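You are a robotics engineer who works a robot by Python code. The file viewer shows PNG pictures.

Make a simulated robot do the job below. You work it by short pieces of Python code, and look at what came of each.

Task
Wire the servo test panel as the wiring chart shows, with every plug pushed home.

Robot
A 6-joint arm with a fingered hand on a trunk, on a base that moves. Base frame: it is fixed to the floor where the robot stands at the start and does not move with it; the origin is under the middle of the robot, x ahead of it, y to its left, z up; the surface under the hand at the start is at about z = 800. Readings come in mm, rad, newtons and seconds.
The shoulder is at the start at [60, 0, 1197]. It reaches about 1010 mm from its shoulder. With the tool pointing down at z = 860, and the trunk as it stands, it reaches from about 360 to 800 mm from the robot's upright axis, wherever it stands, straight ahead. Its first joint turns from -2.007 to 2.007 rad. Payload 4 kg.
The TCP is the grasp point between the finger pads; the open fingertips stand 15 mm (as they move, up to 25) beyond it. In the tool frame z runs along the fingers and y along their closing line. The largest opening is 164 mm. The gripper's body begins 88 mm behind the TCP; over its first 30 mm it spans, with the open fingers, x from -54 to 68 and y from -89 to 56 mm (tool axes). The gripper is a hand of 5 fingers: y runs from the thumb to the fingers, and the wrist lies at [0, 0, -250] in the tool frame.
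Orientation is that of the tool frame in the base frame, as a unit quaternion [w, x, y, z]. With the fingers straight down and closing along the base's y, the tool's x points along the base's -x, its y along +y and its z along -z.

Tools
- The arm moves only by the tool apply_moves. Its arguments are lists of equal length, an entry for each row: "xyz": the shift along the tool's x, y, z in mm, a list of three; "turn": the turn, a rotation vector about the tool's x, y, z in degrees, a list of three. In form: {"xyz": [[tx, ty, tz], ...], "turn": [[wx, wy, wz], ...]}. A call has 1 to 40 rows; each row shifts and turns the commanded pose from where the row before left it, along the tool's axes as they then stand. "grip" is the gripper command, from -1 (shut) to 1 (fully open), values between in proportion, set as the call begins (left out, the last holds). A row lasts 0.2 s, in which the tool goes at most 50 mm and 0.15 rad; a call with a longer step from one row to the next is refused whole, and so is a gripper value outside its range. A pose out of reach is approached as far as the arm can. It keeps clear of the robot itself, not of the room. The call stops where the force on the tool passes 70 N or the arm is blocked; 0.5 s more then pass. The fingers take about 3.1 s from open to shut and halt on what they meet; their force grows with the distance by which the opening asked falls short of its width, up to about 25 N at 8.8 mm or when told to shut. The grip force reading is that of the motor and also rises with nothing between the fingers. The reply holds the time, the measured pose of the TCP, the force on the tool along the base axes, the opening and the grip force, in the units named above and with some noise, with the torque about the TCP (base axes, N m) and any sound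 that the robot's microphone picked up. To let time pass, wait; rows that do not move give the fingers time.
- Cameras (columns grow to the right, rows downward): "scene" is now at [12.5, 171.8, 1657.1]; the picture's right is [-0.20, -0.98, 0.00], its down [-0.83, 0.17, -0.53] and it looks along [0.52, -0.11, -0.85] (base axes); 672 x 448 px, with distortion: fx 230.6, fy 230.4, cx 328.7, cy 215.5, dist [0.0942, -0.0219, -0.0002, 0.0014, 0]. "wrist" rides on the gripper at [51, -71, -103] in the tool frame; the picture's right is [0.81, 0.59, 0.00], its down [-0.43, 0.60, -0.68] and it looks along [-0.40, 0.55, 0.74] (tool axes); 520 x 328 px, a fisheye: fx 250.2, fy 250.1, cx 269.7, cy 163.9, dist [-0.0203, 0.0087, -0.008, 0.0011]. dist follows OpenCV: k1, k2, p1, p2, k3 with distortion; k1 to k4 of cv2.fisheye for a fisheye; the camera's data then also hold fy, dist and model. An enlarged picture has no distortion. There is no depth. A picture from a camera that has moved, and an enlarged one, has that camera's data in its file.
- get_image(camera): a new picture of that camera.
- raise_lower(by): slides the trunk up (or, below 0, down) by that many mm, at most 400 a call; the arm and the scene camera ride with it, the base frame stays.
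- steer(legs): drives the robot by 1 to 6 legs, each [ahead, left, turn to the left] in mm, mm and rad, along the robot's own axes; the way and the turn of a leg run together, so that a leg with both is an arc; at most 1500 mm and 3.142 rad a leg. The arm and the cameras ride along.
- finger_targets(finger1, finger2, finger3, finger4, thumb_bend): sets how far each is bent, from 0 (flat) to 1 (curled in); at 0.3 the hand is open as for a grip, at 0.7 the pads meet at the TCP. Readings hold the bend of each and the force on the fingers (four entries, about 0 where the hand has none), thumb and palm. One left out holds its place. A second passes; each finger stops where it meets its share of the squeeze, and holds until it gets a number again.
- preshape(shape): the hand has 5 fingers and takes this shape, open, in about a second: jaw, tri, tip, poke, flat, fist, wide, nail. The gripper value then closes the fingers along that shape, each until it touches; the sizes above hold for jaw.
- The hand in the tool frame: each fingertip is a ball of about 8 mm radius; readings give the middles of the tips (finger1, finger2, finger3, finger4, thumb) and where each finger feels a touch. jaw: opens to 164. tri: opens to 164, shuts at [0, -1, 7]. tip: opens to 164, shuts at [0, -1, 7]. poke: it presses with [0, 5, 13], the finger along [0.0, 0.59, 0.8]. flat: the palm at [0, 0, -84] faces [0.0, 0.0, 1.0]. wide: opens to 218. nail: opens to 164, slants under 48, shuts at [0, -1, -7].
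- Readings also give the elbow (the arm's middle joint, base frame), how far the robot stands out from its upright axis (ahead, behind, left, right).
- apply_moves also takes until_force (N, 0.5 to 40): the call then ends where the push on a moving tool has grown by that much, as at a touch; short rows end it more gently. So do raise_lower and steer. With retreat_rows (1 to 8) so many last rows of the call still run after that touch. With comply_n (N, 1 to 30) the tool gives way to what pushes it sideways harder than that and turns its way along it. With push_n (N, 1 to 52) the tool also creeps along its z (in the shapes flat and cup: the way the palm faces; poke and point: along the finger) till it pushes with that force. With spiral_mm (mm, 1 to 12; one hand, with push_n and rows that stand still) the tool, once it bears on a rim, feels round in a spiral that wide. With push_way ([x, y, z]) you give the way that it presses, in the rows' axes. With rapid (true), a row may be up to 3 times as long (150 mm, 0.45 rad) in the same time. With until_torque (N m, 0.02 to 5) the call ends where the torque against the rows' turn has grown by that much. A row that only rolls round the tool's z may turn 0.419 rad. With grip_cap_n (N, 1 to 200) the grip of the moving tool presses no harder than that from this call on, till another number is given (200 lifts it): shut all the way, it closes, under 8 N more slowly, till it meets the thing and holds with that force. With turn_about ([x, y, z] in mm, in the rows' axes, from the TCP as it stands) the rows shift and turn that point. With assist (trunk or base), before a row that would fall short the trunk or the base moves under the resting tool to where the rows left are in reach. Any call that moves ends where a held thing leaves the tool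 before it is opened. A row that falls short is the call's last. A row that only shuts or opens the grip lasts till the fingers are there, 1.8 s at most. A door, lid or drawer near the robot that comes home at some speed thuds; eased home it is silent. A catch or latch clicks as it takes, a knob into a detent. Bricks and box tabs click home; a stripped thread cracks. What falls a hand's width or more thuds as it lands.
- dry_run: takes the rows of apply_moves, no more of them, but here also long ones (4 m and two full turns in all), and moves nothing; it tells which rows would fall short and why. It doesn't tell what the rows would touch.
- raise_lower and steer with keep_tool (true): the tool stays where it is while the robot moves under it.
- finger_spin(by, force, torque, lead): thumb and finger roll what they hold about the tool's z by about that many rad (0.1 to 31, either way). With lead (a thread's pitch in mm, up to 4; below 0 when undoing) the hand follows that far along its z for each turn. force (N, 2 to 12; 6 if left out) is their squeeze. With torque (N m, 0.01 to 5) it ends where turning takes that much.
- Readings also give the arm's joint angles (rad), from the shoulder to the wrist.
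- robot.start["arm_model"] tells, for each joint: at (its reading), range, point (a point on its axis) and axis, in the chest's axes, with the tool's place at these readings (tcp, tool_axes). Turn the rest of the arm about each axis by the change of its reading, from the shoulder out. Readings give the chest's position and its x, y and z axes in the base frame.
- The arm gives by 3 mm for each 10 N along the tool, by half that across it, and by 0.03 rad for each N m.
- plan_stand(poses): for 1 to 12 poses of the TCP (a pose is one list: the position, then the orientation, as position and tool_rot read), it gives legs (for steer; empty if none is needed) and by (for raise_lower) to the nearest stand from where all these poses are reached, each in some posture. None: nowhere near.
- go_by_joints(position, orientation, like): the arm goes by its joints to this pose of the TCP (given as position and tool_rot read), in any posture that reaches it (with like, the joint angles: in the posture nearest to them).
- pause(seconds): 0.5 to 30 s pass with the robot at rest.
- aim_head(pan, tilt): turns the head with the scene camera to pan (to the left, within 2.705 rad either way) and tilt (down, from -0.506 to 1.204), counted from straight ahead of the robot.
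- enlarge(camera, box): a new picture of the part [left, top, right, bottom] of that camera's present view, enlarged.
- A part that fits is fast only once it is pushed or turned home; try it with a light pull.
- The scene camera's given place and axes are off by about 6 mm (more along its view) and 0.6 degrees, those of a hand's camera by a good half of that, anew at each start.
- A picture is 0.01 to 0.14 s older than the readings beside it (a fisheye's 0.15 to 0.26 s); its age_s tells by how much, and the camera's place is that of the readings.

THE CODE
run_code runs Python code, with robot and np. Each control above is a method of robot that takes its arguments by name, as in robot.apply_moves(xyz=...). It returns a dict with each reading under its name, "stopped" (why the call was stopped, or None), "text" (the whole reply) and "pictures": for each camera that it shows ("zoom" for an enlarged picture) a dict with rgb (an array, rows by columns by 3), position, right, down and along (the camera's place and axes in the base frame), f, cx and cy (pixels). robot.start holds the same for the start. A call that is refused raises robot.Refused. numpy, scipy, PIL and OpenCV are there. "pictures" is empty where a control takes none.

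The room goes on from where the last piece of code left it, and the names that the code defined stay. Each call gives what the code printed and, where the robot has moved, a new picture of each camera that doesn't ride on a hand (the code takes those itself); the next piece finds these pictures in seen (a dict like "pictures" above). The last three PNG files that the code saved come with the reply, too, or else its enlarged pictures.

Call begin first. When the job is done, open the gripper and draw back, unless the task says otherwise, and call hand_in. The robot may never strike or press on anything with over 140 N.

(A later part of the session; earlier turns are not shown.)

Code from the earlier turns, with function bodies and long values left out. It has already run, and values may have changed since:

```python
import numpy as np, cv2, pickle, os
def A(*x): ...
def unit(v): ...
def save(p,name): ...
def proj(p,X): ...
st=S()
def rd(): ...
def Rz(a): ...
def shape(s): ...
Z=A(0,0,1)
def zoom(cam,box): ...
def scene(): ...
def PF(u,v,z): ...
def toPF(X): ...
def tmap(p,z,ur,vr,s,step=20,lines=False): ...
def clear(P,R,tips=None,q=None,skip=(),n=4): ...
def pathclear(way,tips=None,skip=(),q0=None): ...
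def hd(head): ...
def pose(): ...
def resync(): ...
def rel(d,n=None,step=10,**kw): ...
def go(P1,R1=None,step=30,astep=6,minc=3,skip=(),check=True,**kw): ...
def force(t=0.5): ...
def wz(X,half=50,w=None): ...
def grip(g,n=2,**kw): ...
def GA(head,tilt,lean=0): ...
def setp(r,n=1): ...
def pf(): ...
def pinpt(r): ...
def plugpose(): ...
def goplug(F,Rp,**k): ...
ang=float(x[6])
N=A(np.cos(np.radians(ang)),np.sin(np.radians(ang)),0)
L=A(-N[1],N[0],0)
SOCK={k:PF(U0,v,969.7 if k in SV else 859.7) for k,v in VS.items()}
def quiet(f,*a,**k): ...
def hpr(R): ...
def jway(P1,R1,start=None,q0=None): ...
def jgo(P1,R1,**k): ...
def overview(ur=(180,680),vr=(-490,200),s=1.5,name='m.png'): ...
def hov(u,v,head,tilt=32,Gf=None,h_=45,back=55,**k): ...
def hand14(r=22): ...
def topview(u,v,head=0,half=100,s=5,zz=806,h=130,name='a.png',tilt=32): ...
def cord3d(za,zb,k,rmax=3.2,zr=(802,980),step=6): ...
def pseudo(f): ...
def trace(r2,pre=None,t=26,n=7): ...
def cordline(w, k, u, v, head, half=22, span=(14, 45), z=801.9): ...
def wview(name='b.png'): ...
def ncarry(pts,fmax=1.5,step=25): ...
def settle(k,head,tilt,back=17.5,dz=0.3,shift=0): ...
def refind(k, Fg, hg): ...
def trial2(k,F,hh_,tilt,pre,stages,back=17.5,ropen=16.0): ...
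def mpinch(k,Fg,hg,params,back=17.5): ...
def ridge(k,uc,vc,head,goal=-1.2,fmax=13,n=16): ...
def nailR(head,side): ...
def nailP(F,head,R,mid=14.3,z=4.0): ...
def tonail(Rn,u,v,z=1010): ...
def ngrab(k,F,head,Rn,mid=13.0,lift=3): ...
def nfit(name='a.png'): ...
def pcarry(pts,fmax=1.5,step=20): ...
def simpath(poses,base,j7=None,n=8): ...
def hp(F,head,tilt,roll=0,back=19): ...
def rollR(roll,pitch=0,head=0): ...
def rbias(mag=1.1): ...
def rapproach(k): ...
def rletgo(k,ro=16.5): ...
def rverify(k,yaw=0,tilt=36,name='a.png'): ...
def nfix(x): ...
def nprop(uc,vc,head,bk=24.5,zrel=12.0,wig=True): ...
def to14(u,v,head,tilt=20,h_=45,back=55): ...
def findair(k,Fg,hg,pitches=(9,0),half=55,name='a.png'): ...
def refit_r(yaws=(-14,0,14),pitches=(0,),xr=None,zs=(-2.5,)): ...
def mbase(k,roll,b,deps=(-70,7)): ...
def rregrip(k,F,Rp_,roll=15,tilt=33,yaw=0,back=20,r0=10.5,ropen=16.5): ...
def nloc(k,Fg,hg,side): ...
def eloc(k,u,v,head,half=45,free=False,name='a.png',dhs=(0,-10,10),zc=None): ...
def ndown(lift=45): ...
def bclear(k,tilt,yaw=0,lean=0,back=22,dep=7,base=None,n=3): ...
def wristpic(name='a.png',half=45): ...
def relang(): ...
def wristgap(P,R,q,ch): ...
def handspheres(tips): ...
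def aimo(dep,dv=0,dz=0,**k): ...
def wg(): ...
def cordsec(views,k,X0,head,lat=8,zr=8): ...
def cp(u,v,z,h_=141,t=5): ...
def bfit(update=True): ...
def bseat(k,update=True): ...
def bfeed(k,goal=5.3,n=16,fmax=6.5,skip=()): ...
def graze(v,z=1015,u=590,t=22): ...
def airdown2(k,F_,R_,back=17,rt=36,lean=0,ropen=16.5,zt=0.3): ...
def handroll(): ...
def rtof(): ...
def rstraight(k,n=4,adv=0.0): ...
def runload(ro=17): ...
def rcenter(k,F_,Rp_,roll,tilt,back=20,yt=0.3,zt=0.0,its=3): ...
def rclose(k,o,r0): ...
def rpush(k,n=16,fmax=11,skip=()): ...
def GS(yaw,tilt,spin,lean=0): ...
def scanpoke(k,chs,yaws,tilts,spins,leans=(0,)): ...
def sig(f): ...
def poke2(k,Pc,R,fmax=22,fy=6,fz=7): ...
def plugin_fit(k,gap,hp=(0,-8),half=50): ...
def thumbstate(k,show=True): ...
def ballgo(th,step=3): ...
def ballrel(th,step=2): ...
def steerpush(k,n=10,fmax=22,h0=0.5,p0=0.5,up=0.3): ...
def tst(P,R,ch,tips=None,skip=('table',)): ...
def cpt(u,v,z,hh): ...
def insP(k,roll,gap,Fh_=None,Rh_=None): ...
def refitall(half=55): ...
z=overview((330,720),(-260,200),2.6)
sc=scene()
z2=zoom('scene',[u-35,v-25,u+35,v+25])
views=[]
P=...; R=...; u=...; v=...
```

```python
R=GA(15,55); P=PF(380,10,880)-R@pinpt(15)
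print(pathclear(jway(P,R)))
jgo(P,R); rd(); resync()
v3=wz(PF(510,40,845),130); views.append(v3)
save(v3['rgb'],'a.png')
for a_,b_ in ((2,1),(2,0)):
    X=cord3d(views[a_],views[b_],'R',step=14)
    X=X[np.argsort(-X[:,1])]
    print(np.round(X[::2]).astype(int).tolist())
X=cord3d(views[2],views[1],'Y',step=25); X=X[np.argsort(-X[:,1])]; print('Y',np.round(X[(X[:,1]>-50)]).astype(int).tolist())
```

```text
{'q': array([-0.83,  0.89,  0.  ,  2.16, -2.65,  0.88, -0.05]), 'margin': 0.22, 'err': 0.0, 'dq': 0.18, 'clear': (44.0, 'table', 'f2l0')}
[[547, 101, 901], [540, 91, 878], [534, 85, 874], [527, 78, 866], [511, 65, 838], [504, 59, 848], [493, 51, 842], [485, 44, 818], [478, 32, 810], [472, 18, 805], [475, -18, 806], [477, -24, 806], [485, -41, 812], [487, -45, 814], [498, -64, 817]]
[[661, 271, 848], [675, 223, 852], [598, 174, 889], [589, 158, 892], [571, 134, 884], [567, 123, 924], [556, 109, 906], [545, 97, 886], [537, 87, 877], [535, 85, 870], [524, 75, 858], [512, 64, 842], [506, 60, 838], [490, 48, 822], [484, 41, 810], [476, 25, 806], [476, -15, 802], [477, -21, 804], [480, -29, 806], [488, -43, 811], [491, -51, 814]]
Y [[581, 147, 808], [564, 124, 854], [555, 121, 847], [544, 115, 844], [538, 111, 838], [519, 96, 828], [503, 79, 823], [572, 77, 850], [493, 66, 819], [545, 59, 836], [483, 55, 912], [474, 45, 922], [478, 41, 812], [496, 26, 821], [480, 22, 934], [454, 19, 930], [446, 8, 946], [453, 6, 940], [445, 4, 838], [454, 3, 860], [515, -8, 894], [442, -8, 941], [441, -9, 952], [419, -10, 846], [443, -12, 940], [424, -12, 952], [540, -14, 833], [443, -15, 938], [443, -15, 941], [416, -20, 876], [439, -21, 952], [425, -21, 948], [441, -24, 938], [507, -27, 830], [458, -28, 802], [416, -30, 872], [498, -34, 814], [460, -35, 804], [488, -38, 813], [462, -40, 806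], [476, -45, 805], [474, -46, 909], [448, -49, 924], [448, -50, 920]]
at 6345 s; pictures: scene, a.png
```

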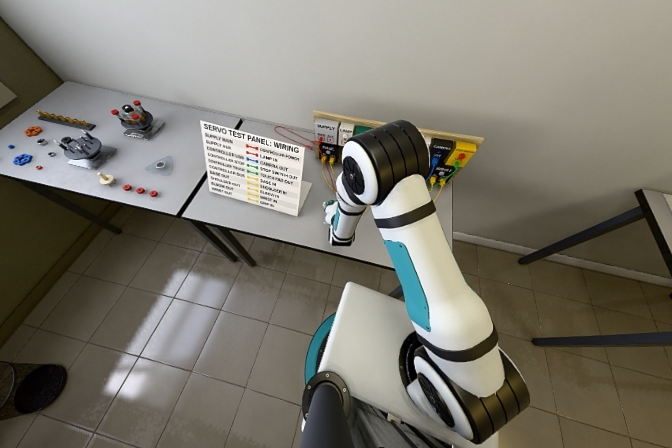

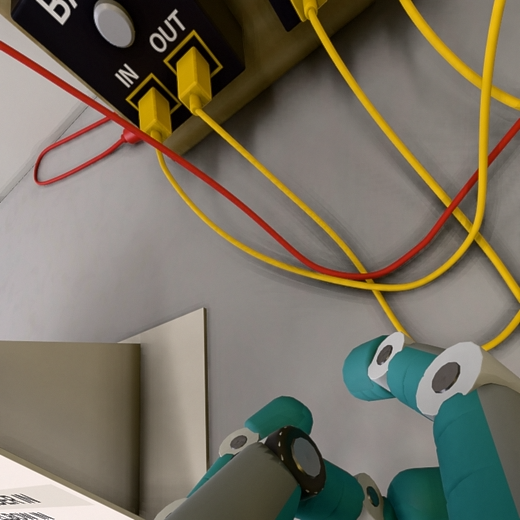

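```python
Xc=cordsec(views,'R',PF(528,79,864),46,8,12); print(Xc)
Rc=GA(42,28); Gc=PF(*Xc[0])-hd(42)*4-Z*15
Pc_=Gc-Rc@pinpt(12)
print(tst(Pc_,Rc,st.r['chest position']),clear(Pc_,Rc))
Pa=Pc_+Z*35-hd(42)*45
w_=jway(Pa,Rc); print(pathclear(w_))
go(pose()[0]+Z*50,pose()[1]); setp(20)
jgo(Pa,Rc); rd(); resync()
v4=wz(PF(*Xc[0]),110); Xc=cordsec(views+[v4],'R',PF(*Xc[0]),46,6,10); print(Xc)
img=v4['rgb'].copy(); u,v=proj(v4,PF(*Xc[0])); cv2.circle(img,(int(u),int(v)),5,(255,0,255),1); save(img,'a.png')
```

```text
(array([528.54,  78.48, 861.  ]), 1.81)
(0.6, [0.5, 0.2, 2.4], (35.1, 'lamp', 'cam')) [(35.1, 'lamp', 'cam'), (38.5, 'table', 'f1l2'), (41.7, 'upper', 'cam'), (42.9, 'plugEI', 'f1l0')]
{'q': array([-0.57,  0.92,  0.  ,  1.61,  0.73,  0.19,  2.18]), 'margin': 0.3, 'err': 0.0, 'dq': 0.1, 'clear': (17.8, 'chart', 'cam')}
(array([528.36,  78.65, 867.  ]), 1.82)
at 6359 s; pictures: scene, a.png
```

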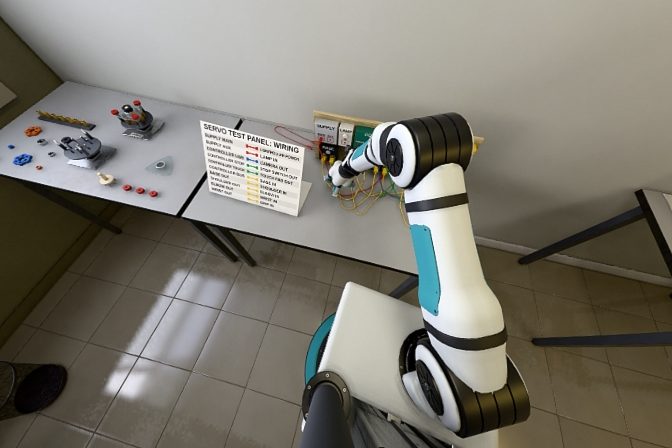

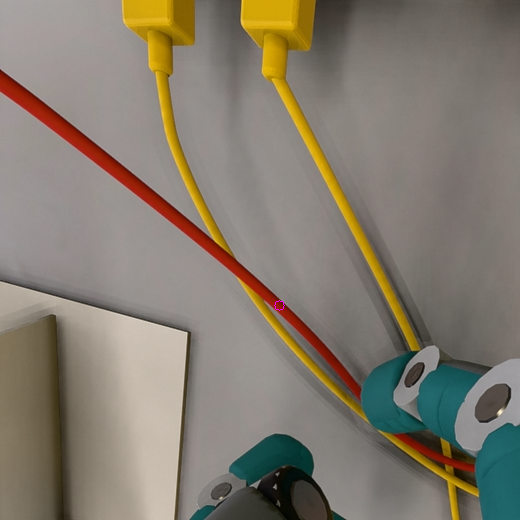

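```python
Gc=PF(535.5,85.5,854)
Pc_=Gc-Rc@pinpt(10)
go(Pc_+Z*25-hd(42)*15,Rc,10); go(Pc_,Rc,6); rd(); print(st.r['mean force'],pf())
wview('b.png')
setp(7.0); rd(); print(st.r['mean force'],pf(),st.r['fingertips'])
z=wz(Gc,90); save(z['rgb'],'a.png')
```

```text
[-0.14, -0.02, -0.09] (0.0, 0.0)
[-0.14, 0.08, 0.16] (0.0, 0.0) [[7.3, -2.5, 7.3], [16.2, 22.2, -32.4], [-15.9, 22.0, -31.1], [-8.4, -1.9, 7.0], [0.7, 28.2, -39.9]]
at 6364 s; pictures: scene, b.png, a.png
```

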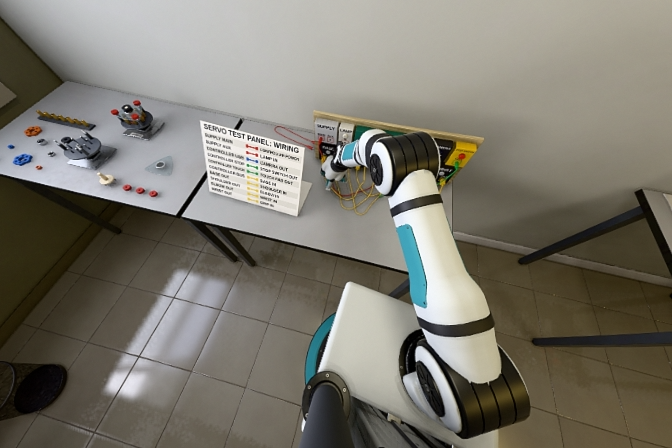

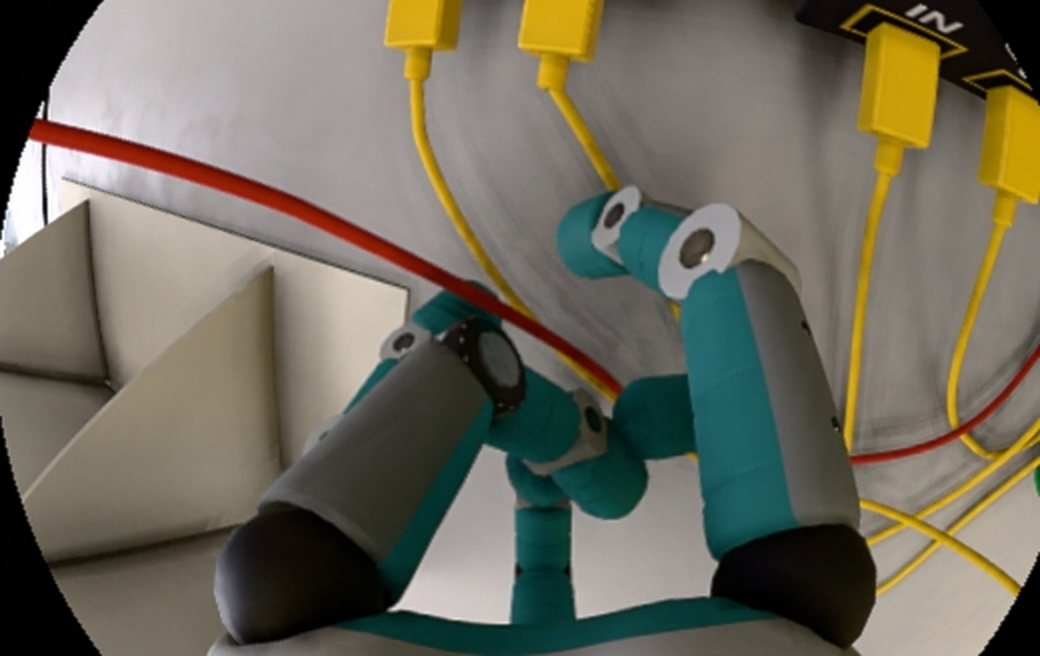

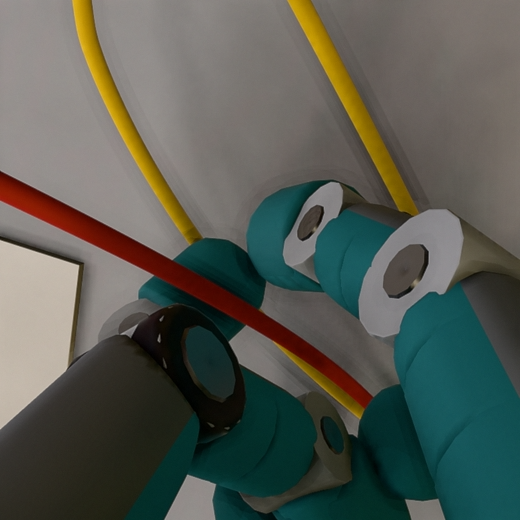

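```python
setp(6.0)
def ringgo(pts,fmax=2.5):
    for (u,v,z,h_,t) in pts:
        R=GA(h_,t); P=PF(u,v,z)-R@pinpt(8)
        r=quiet(go,P,R,step=5,astep=3); f=force(0.5)
        print((u,v,z),np.round(f,1),pf(),np.round(st.r['joint angles'][4:],1))
        if np.linalg.norm(f)>fmax: return False
    return True
print(ringgo([(510,70,862,45,26),(485,58,864,50,24),(460,50,864,55,22),(435,42,864,60,20),(410,35,864,65,20)]))
wview('b.png')
sc=scene(); u,v=proj(sc,PF(520,-50,820)); save(zoom('scene',[u-50,v-35,u+50,v+35])['rgb'],'a.png')
```

```text
(510, 70, 862) [ 0.2 -0.1  0.2] (0.0, 0.0) [0.5 0.3 2.4]
(485, 58, 864) [ 0.2 -0.2 -0.2] (0.1, 0.1) [0.6 0.3 2.2]
(460, 50, 864) [ 0.  -0.1  0.2] (0.1, 0.0) [0.6 0.3 2.2]
(435, 42, 864) [-0.3  0.   0. ] (0.0, 0.1) [0.6 0.3 2.1]
(410, 35, 864) [ 0.3  0.2 -0.4] (0.0, 0.1) [0.7 0.3 1.9]
True
at 6375 s; pictures: scene, b.png, a.png
```

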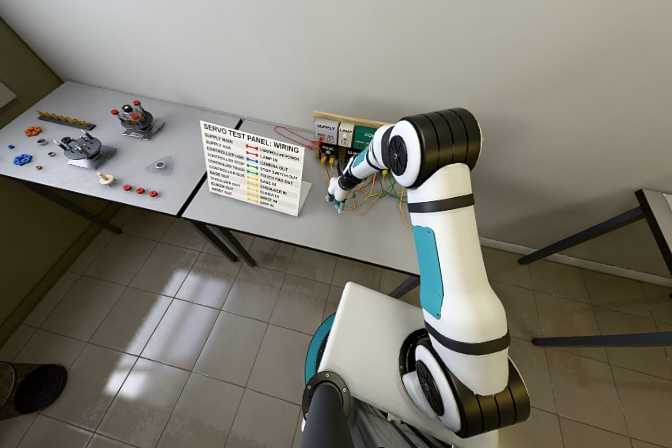

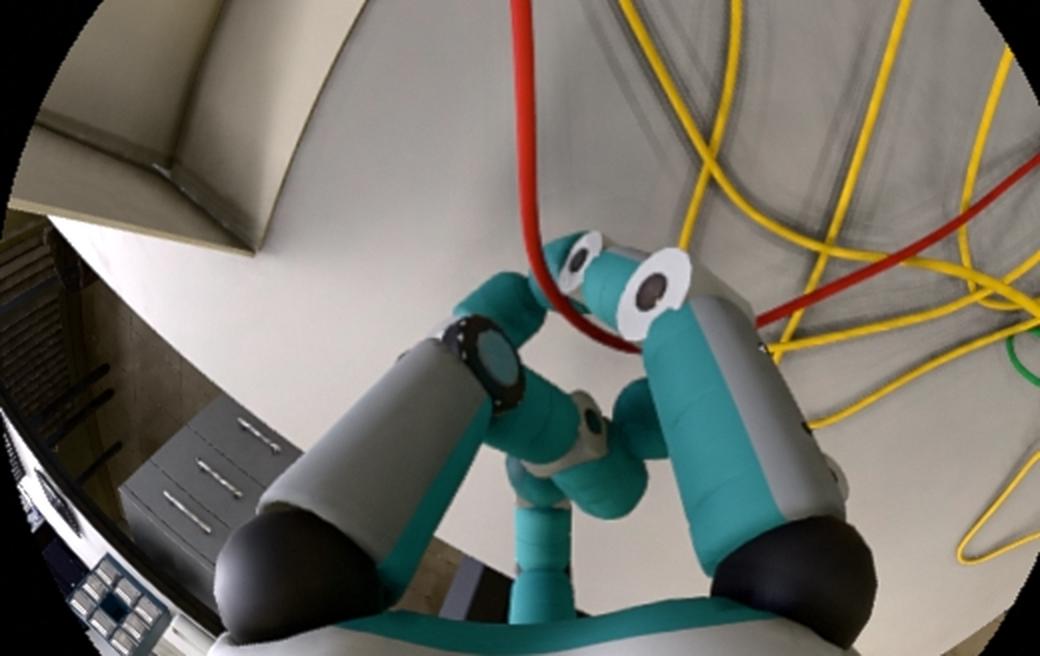

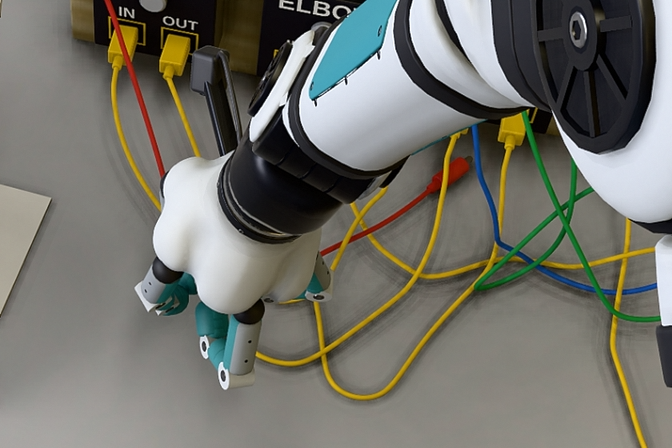

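```python
print(ringgo([(385,25,864,68,20),(360,15,866,70,20),(335,5,868,70,20),(310,-5,870,70,20)]))
wview('b.png')
sc=scene(); u,v=proj(sc,PF(450,-50,820)); save(zoom('scene',[u-55,v-40,u+55,v+40])['rgb'],'a.png')
```

```text
(385, 25, 864) [ 0.4  0.  -0. ] (0.0, 0.1) [0.8 0.3 1.7]
(360, 15, 866) [1.3 0.7 0.4] (0.1, 0.0) [0.9 0.3 1.6]
(335, 5, 868) [1.7 1.  0.5] (0.0, 0.0) [1.  0.3 1.4]
(310, -5, 870) [11.2  6.   2.6] (0.1, 0.0) [1.1 0.3 1.3]
False
at 6384 s; pictures: scene, b.png, a.png
```

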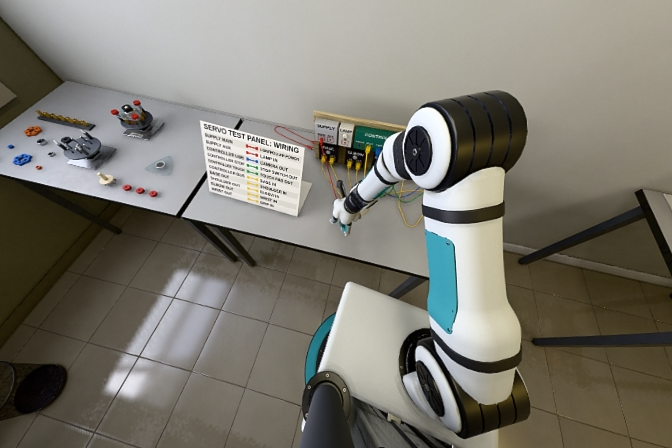

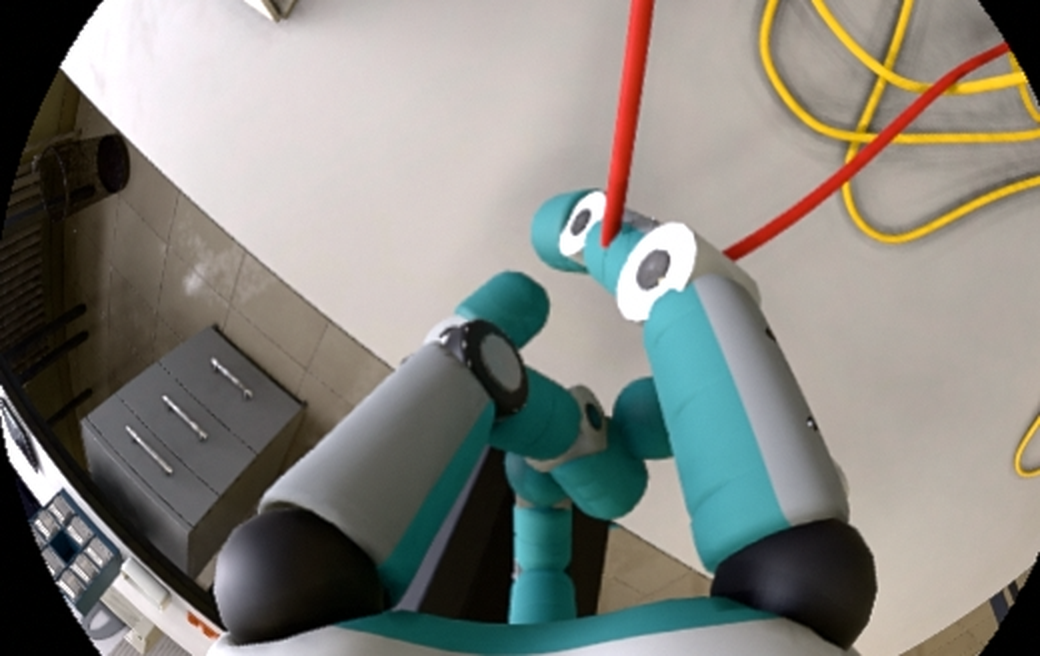

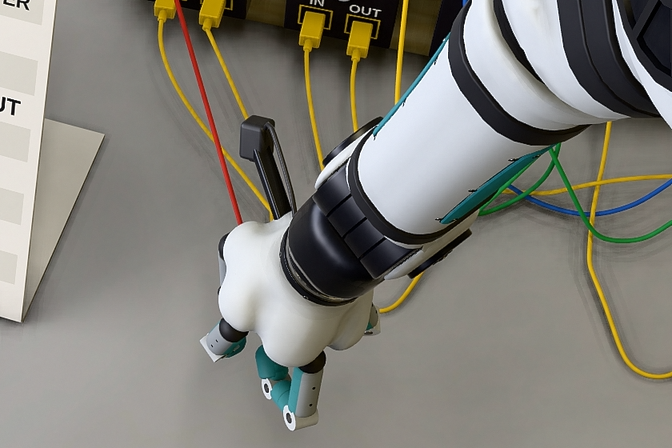

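```python
d=unit(SOCK['MAIN']-N*40-pose()[0])
quiet(rel,d*30,step=6,filt=0); print(force())
wview('b.png')
sc=scene(); u,v=proj(sc,SOCK['MAIN']-N*20); save(zoom('scene',[u-18,v-12,u+18,v+16])['rgb'],'a.png')
```

```text
[ 0.35  0.18 -0.29]
at 6386 s; pictures: scene, b.png, a.png
```

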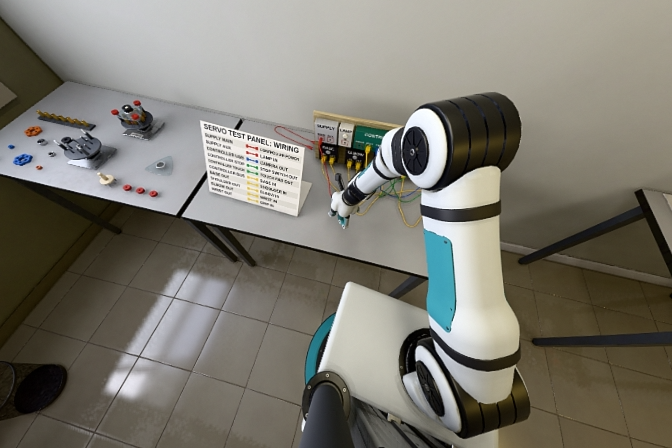

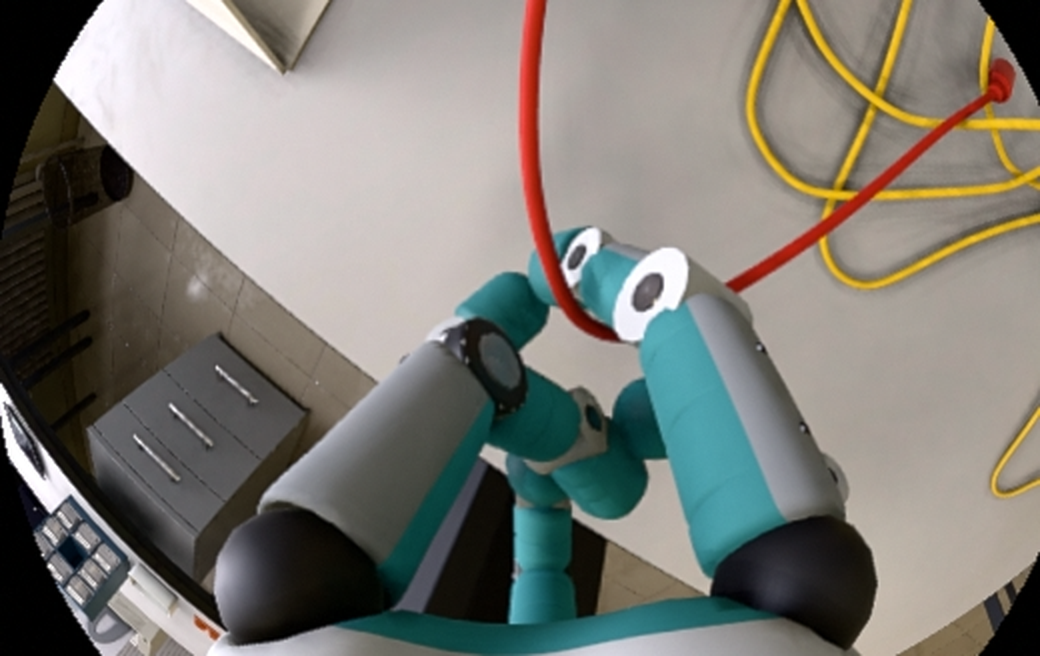

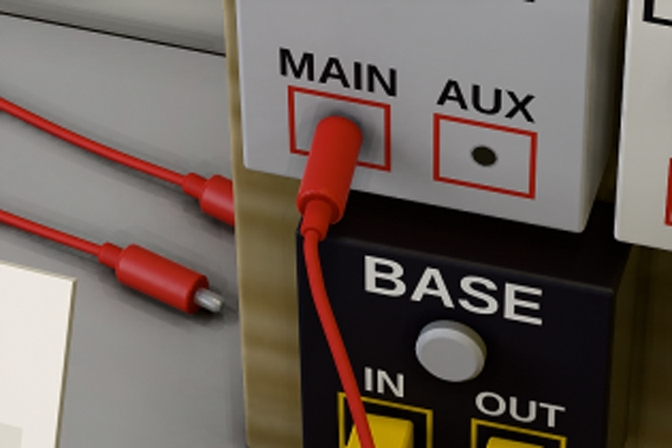

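```python
print(toPF(pose()[0]))
print(ringgo([(340,12,905,70,20),(340,10,935,70,20),(338,5,965,70,20),(335,0,995,70,20),(335,-5,1020,70,20)],fmax=1.5))
wview('b.png')
sc=scene(); u,v=proj(sc,PF(380,-20,880)); save(zoom('scene',[u-55,v-40,u+55,v+40])['rgb'],'a.png')
```

```text
[334.05   4.73 884.58]
(340, 12, 905) [ 0.7 -0.2 -0.2] (0.0, 0.0) [0.8 0.3 1.6]
(340, 10, 935) [ 0.1  0.  -0.4] (0.1, 0.1) [0.7 0.4 1.8]
(338, 5, 965) [ 0.3 -0.1 -0.2] (0.0, 0.1) [0.6 0.4 1.8]
(335, 0, 995) [ 0.7 -0.   0. ] (0.0, 0.1) [0.6 0.5 1.9]
(335, -5, 1020) [ 0.8  0.7 -0.2] (0.0, 0.1) [0.5 0.5 2. ]
True
at 6398 s; pictures: scene, b.png, a.png
```

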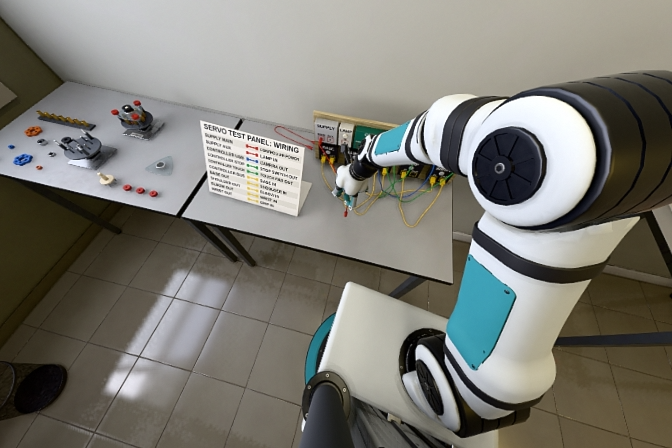

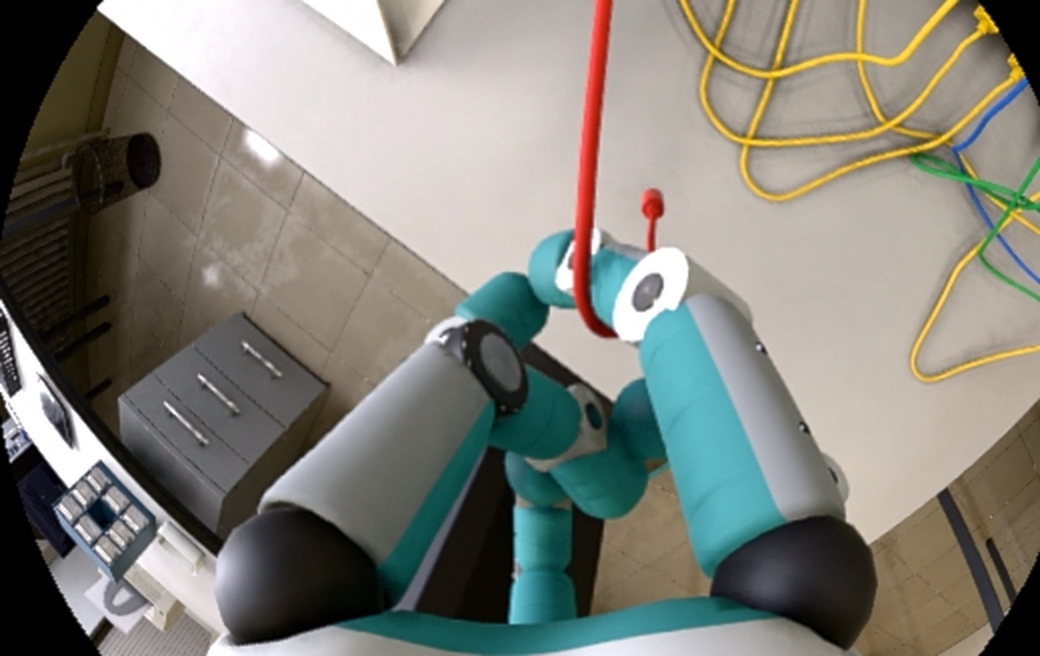

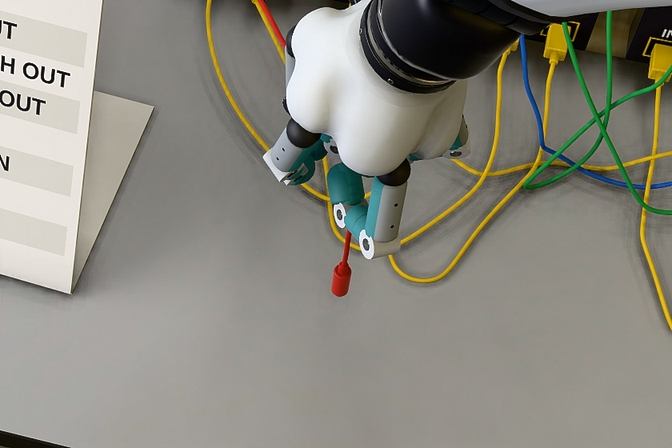

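```python
print(ringgo([(330,-15,990,70,20),(335,-12,960,68,20),(350,0,925,62,20),(370,15,890,55,20),(390,30,860,48,20),(405,42,835,42,20)],fmax=1.8))
setp(22); rd()
P,R=pose(); quiet(go,P+Z*35+L*8-N*8,R,6); P,R=pose(); go(P+Z*60-N*50-L*20,R,15); rd(); resync()
wview('b.png')
jgo(PF(330,-330,1100),GA(0,30)); rd(); resync()
z=overview((200,620),(-260,200),2.4)
```

```text
(330, -15, 990) [ 1.4  0.8 -0.5] (0.1, 0.0) [0.6 0.4 1.8]
(335, -12, 960) [ 0.1 -0.2 -0.2] (0.0, 0.0) [0.7 0.4 1.8]
(350, 0, 925) [0.1 0.5 0. ] (0.0, 0.1) [0.7 0.3 1.9]
(370, 15, 890) [0.4 0.4 0.4] (0.1, 0.0) [0.7 0.2 2. ]
(390, 30, 860) [ 0.3 -0.  -0.2] (0.0, 0.0) [0.6 0.2 2.2]
(405, 42, 835) [ 0.3 -0.1  0. ] (0.1, 0.0) [0.4 0.2 2.6]
True
at 6423 s; pictures: scene, b.png, m.png
```

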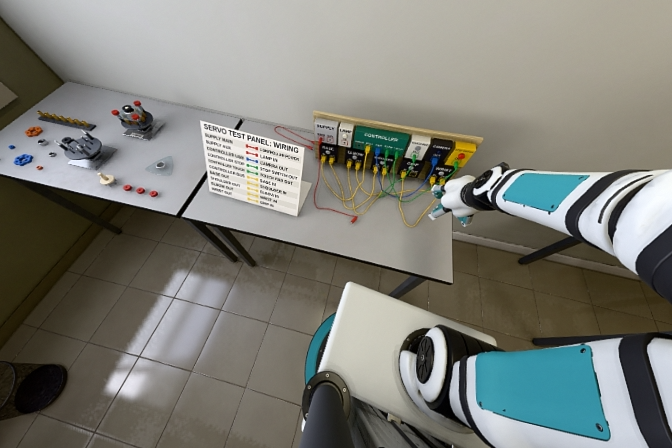

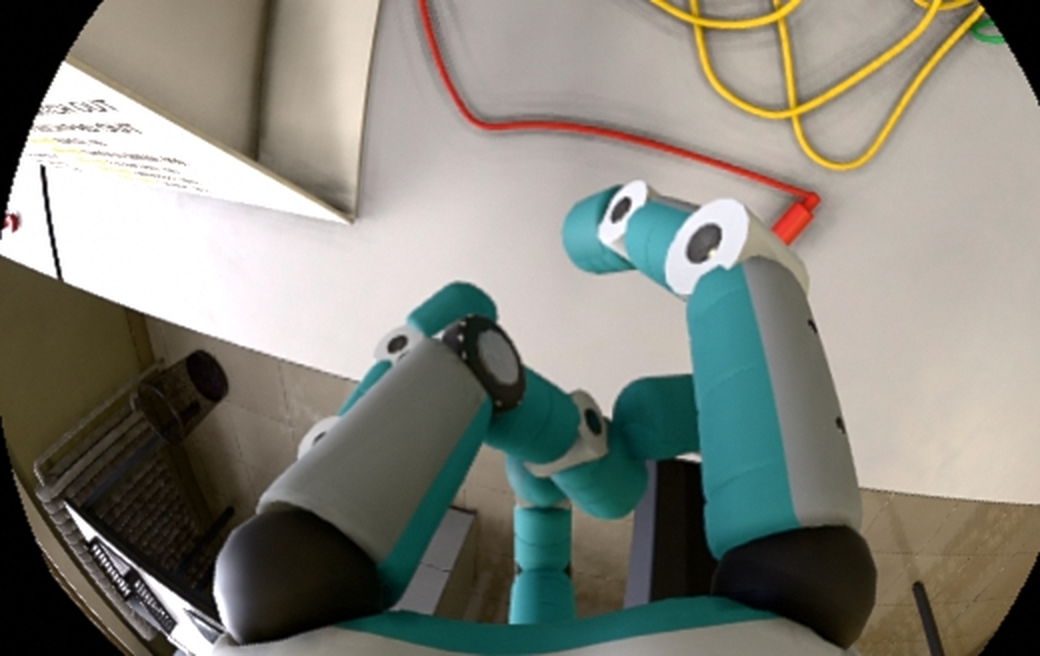

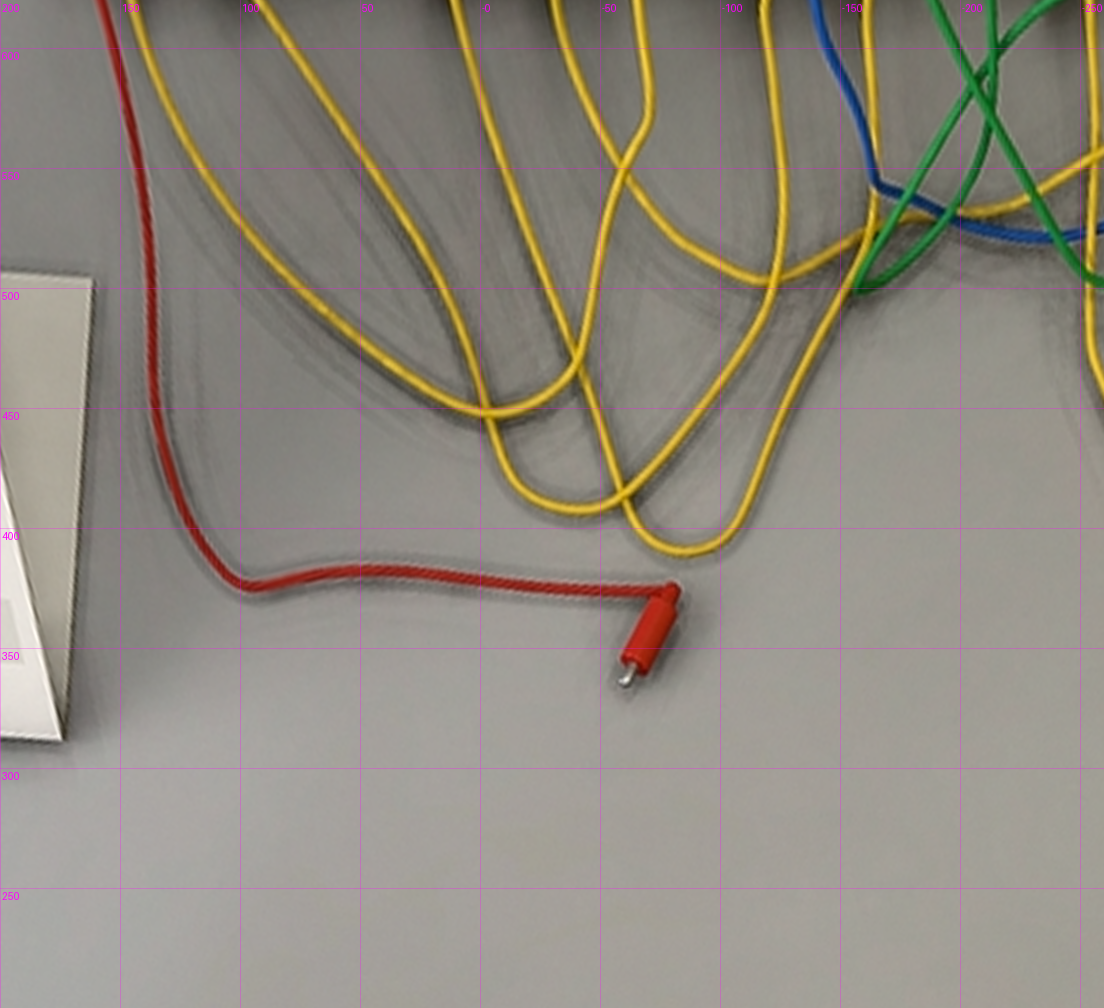

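```python
z=topview(385,-75,0,70,6,802,120,'a.png',20)
save(tmap(z,802,(320,450),(-150,0),6,10,True),'m.png')
Fg=PF(344,-65,806.3); hg=153
Rn=nailR(hg,-1)
print(tst(nailP(Fg,hg,Rn),Rn,st.r['chest position']))
jgo(nailP(Fg,hg,Rn)+Z*130,Rn); shape('nail'); grip(-0.72); rd(); resync()
F,h,n=nloc('R',Fg,hg,-1)
```

```text
(0.82, [0.0, 0.4, -0.7], (148.8, 'chart', 'f2l0'))
nloc [346.8 -69.4 806.3] [152.6   0.7] 230 0.014
at 6446 s; pictures: scene, a.png, m.png, b.png
```

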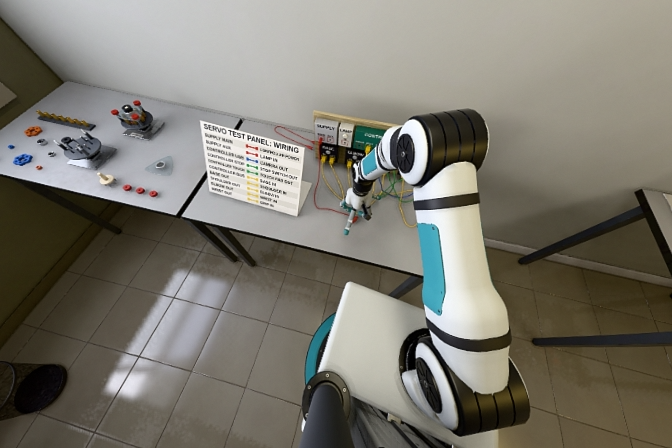

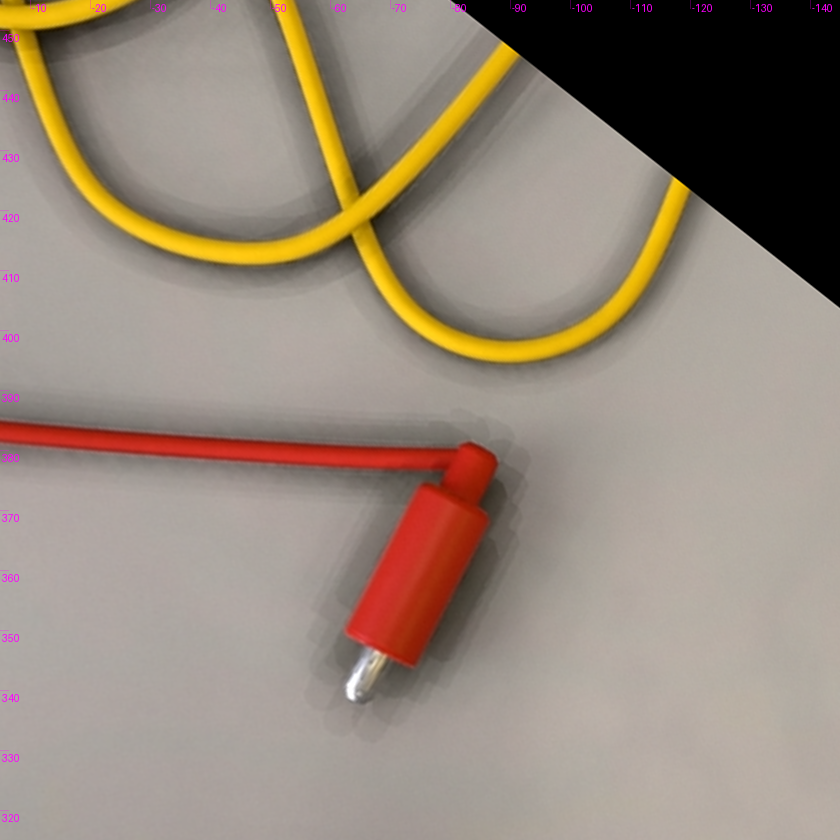

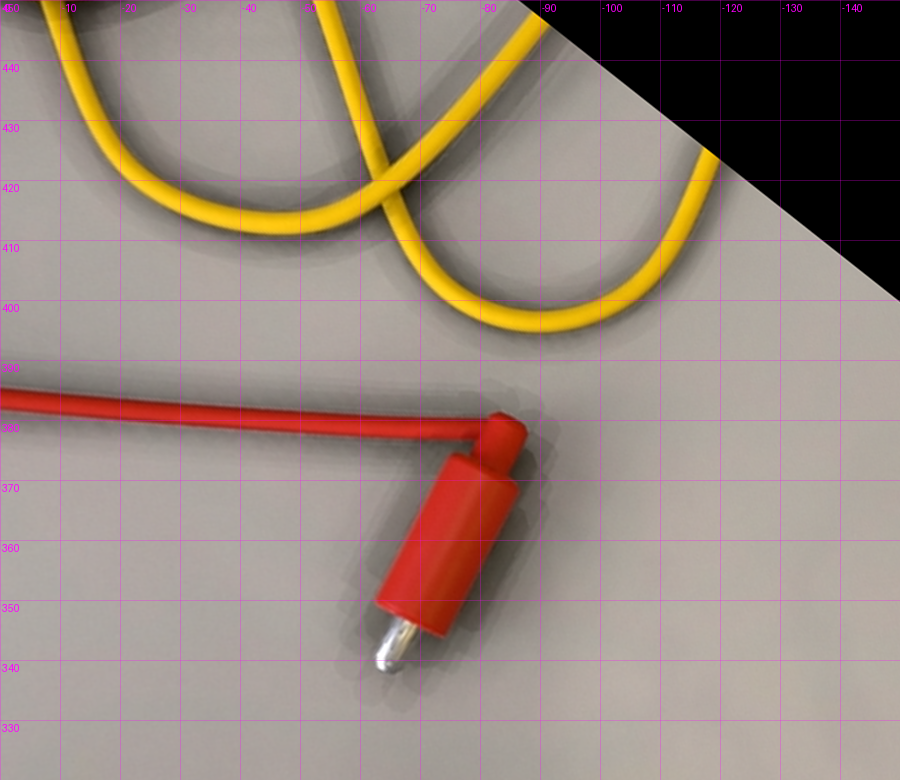

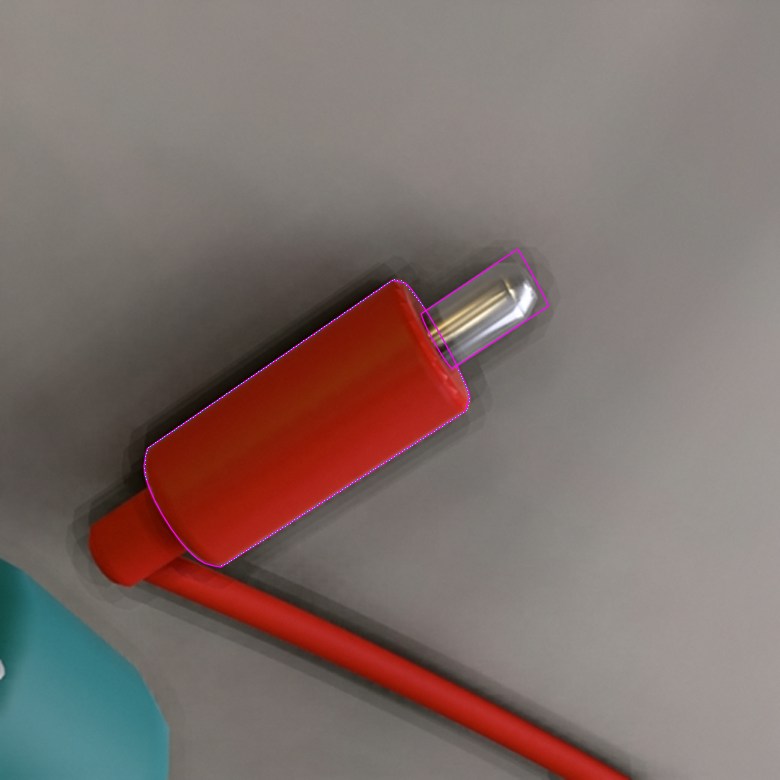

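```python
Rn=nailR(h,-1)
ok=ngrab('R',F,h,Rn,mid=10.8)
print(ok); nfit()
st.Rh=nailR(h,-1).T@Rz(ang+h)
def bpt(u,v,z,hh):
    p=A([u,v])+36*A([np.cos(np.radians(hh)),np.sin(np.radians(hh))]); return (round(float(p[0]),1),round(float(p[1]),1),z,hh)
if ok:
    ok=pcarry([bpt(380,-65,880,152),bpt(385,-30,940,150),bpt(385,-30,940,110),bpt(385,-30,940,70),bpt(385,-30,940,30),bpt(380,-45,920,0),bpt(378,-75,865,0)])
    wview()
```

```text
nail None [np.float64(11.4), np.float64(9.4), np.float64(9.8), np.float64(10.4), np.float64(9.8)] 12.0 [0.0, 3.3, 2.0, 0.0, 4.8, 0.0] [None, [7.2, 5.8, -7.6], [-5.9, 5.7, -7.0], None, [-1.4, -8.0, -6.7]]
True
nfit [11.1 -0.4 -7.2] [147.7  -5.5] 73 0.04
(348.2, -48.1, 880, 152)  [ 0.2 -0.1 -0.1] [3.2, 2.0, 4.8] [ 0.5 -0.6]
(353.8, -12.0, 940, 150)  [ 0.2  0.2 -0.1] [3.2, 2.0, 4.8] [ 0.7 -0.5]
(372.7, 3.8, 940, 110)  [-0.   0.1  0.4] [3.1, 2.1, 4.9] [0.7 0.2]
(397.3, 3.8, 940, 70)  [-0.1 -0.1 -0.3] [3.3, 2.1, 4.8] [0.7 0.9]
(416.2, -12.0, 940, 30)  [-0.1 -0.3 -0.4] [3.1, 2.2, 4.8] [0.8 1.5]
(416.0, -45.0, 920, 0)  [-0.3  0.2  0.1] [3.3, 2.1, 4.8] [0.7 2. ]
(414.0, -75.0, 865, 0)  [-0.1 -0.3 -0.2] [3.2, 2.3, 4.9] [0.6 2. ]
at 6469 s; pictures: scene, a.png, b.png
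```

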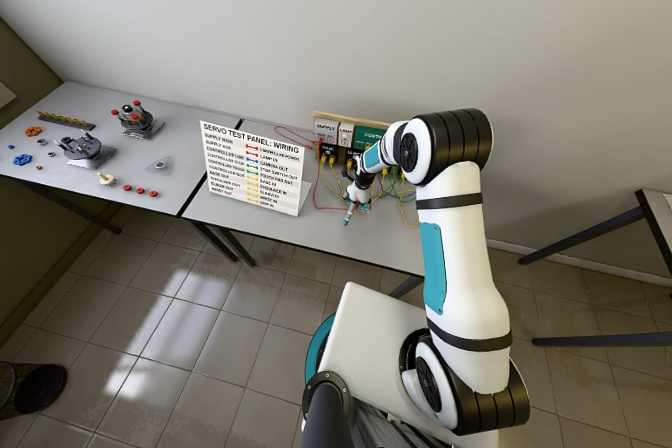

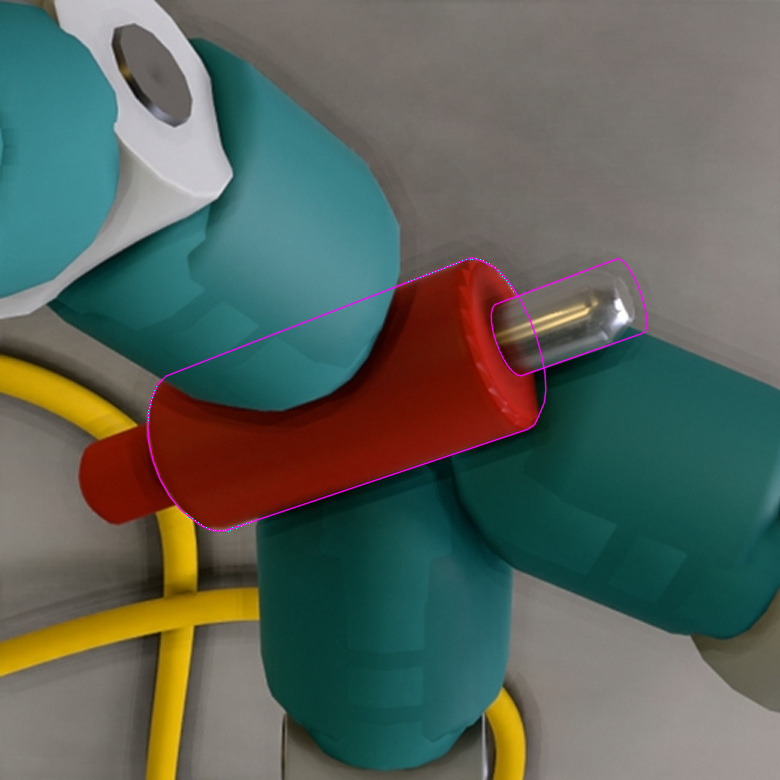

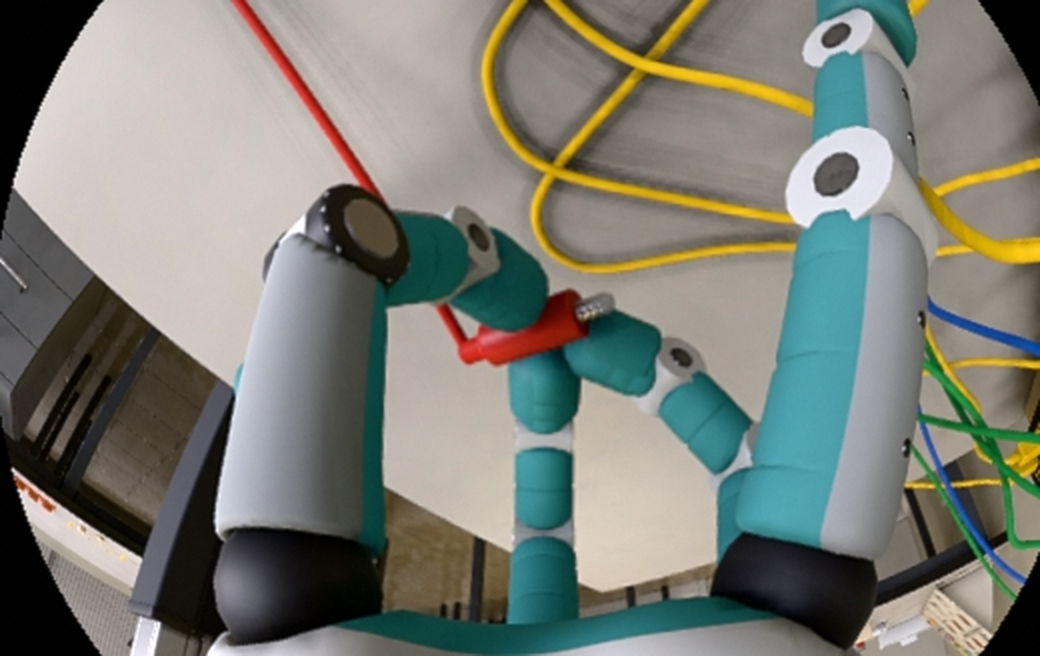

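```python
nfit(None); e=hpr(plugpose()[1]); print(e)
st.Rh=nailR(0,-1).T@Rz(ang+e[0])
F0=nprop(396.5,-90,0,bk=18,wig=False) if False else None
goplug(PF(414.5,-90,832),Rz(ang),step=8)
F0=nprop(396.5,-90,0,bk=18,wig=False)
rel(Z*45,step=20); hand14(17)
hov(*toPF(F0)[:2],0,tilt=28)
F1,R1=findair('R',F0-Z*5,0,pitches=(11,0,-15)); wview()
```

```text
nfit [11.2 -0.5 -7.2] [-4.4 -5.2] 60 0.038
[-4.38 -5.22  0.  ]
None [414.7 -90.  812.2] [1.2, 0.2, 4.13] [0.0, 3.1, 2.2, 3.8, 5.0, 0.0]
air [418.6 -88.1 804.1] [2.2 8.9] 215 0.018
at 6498 s; pictures: scene, a.png, b.png
```

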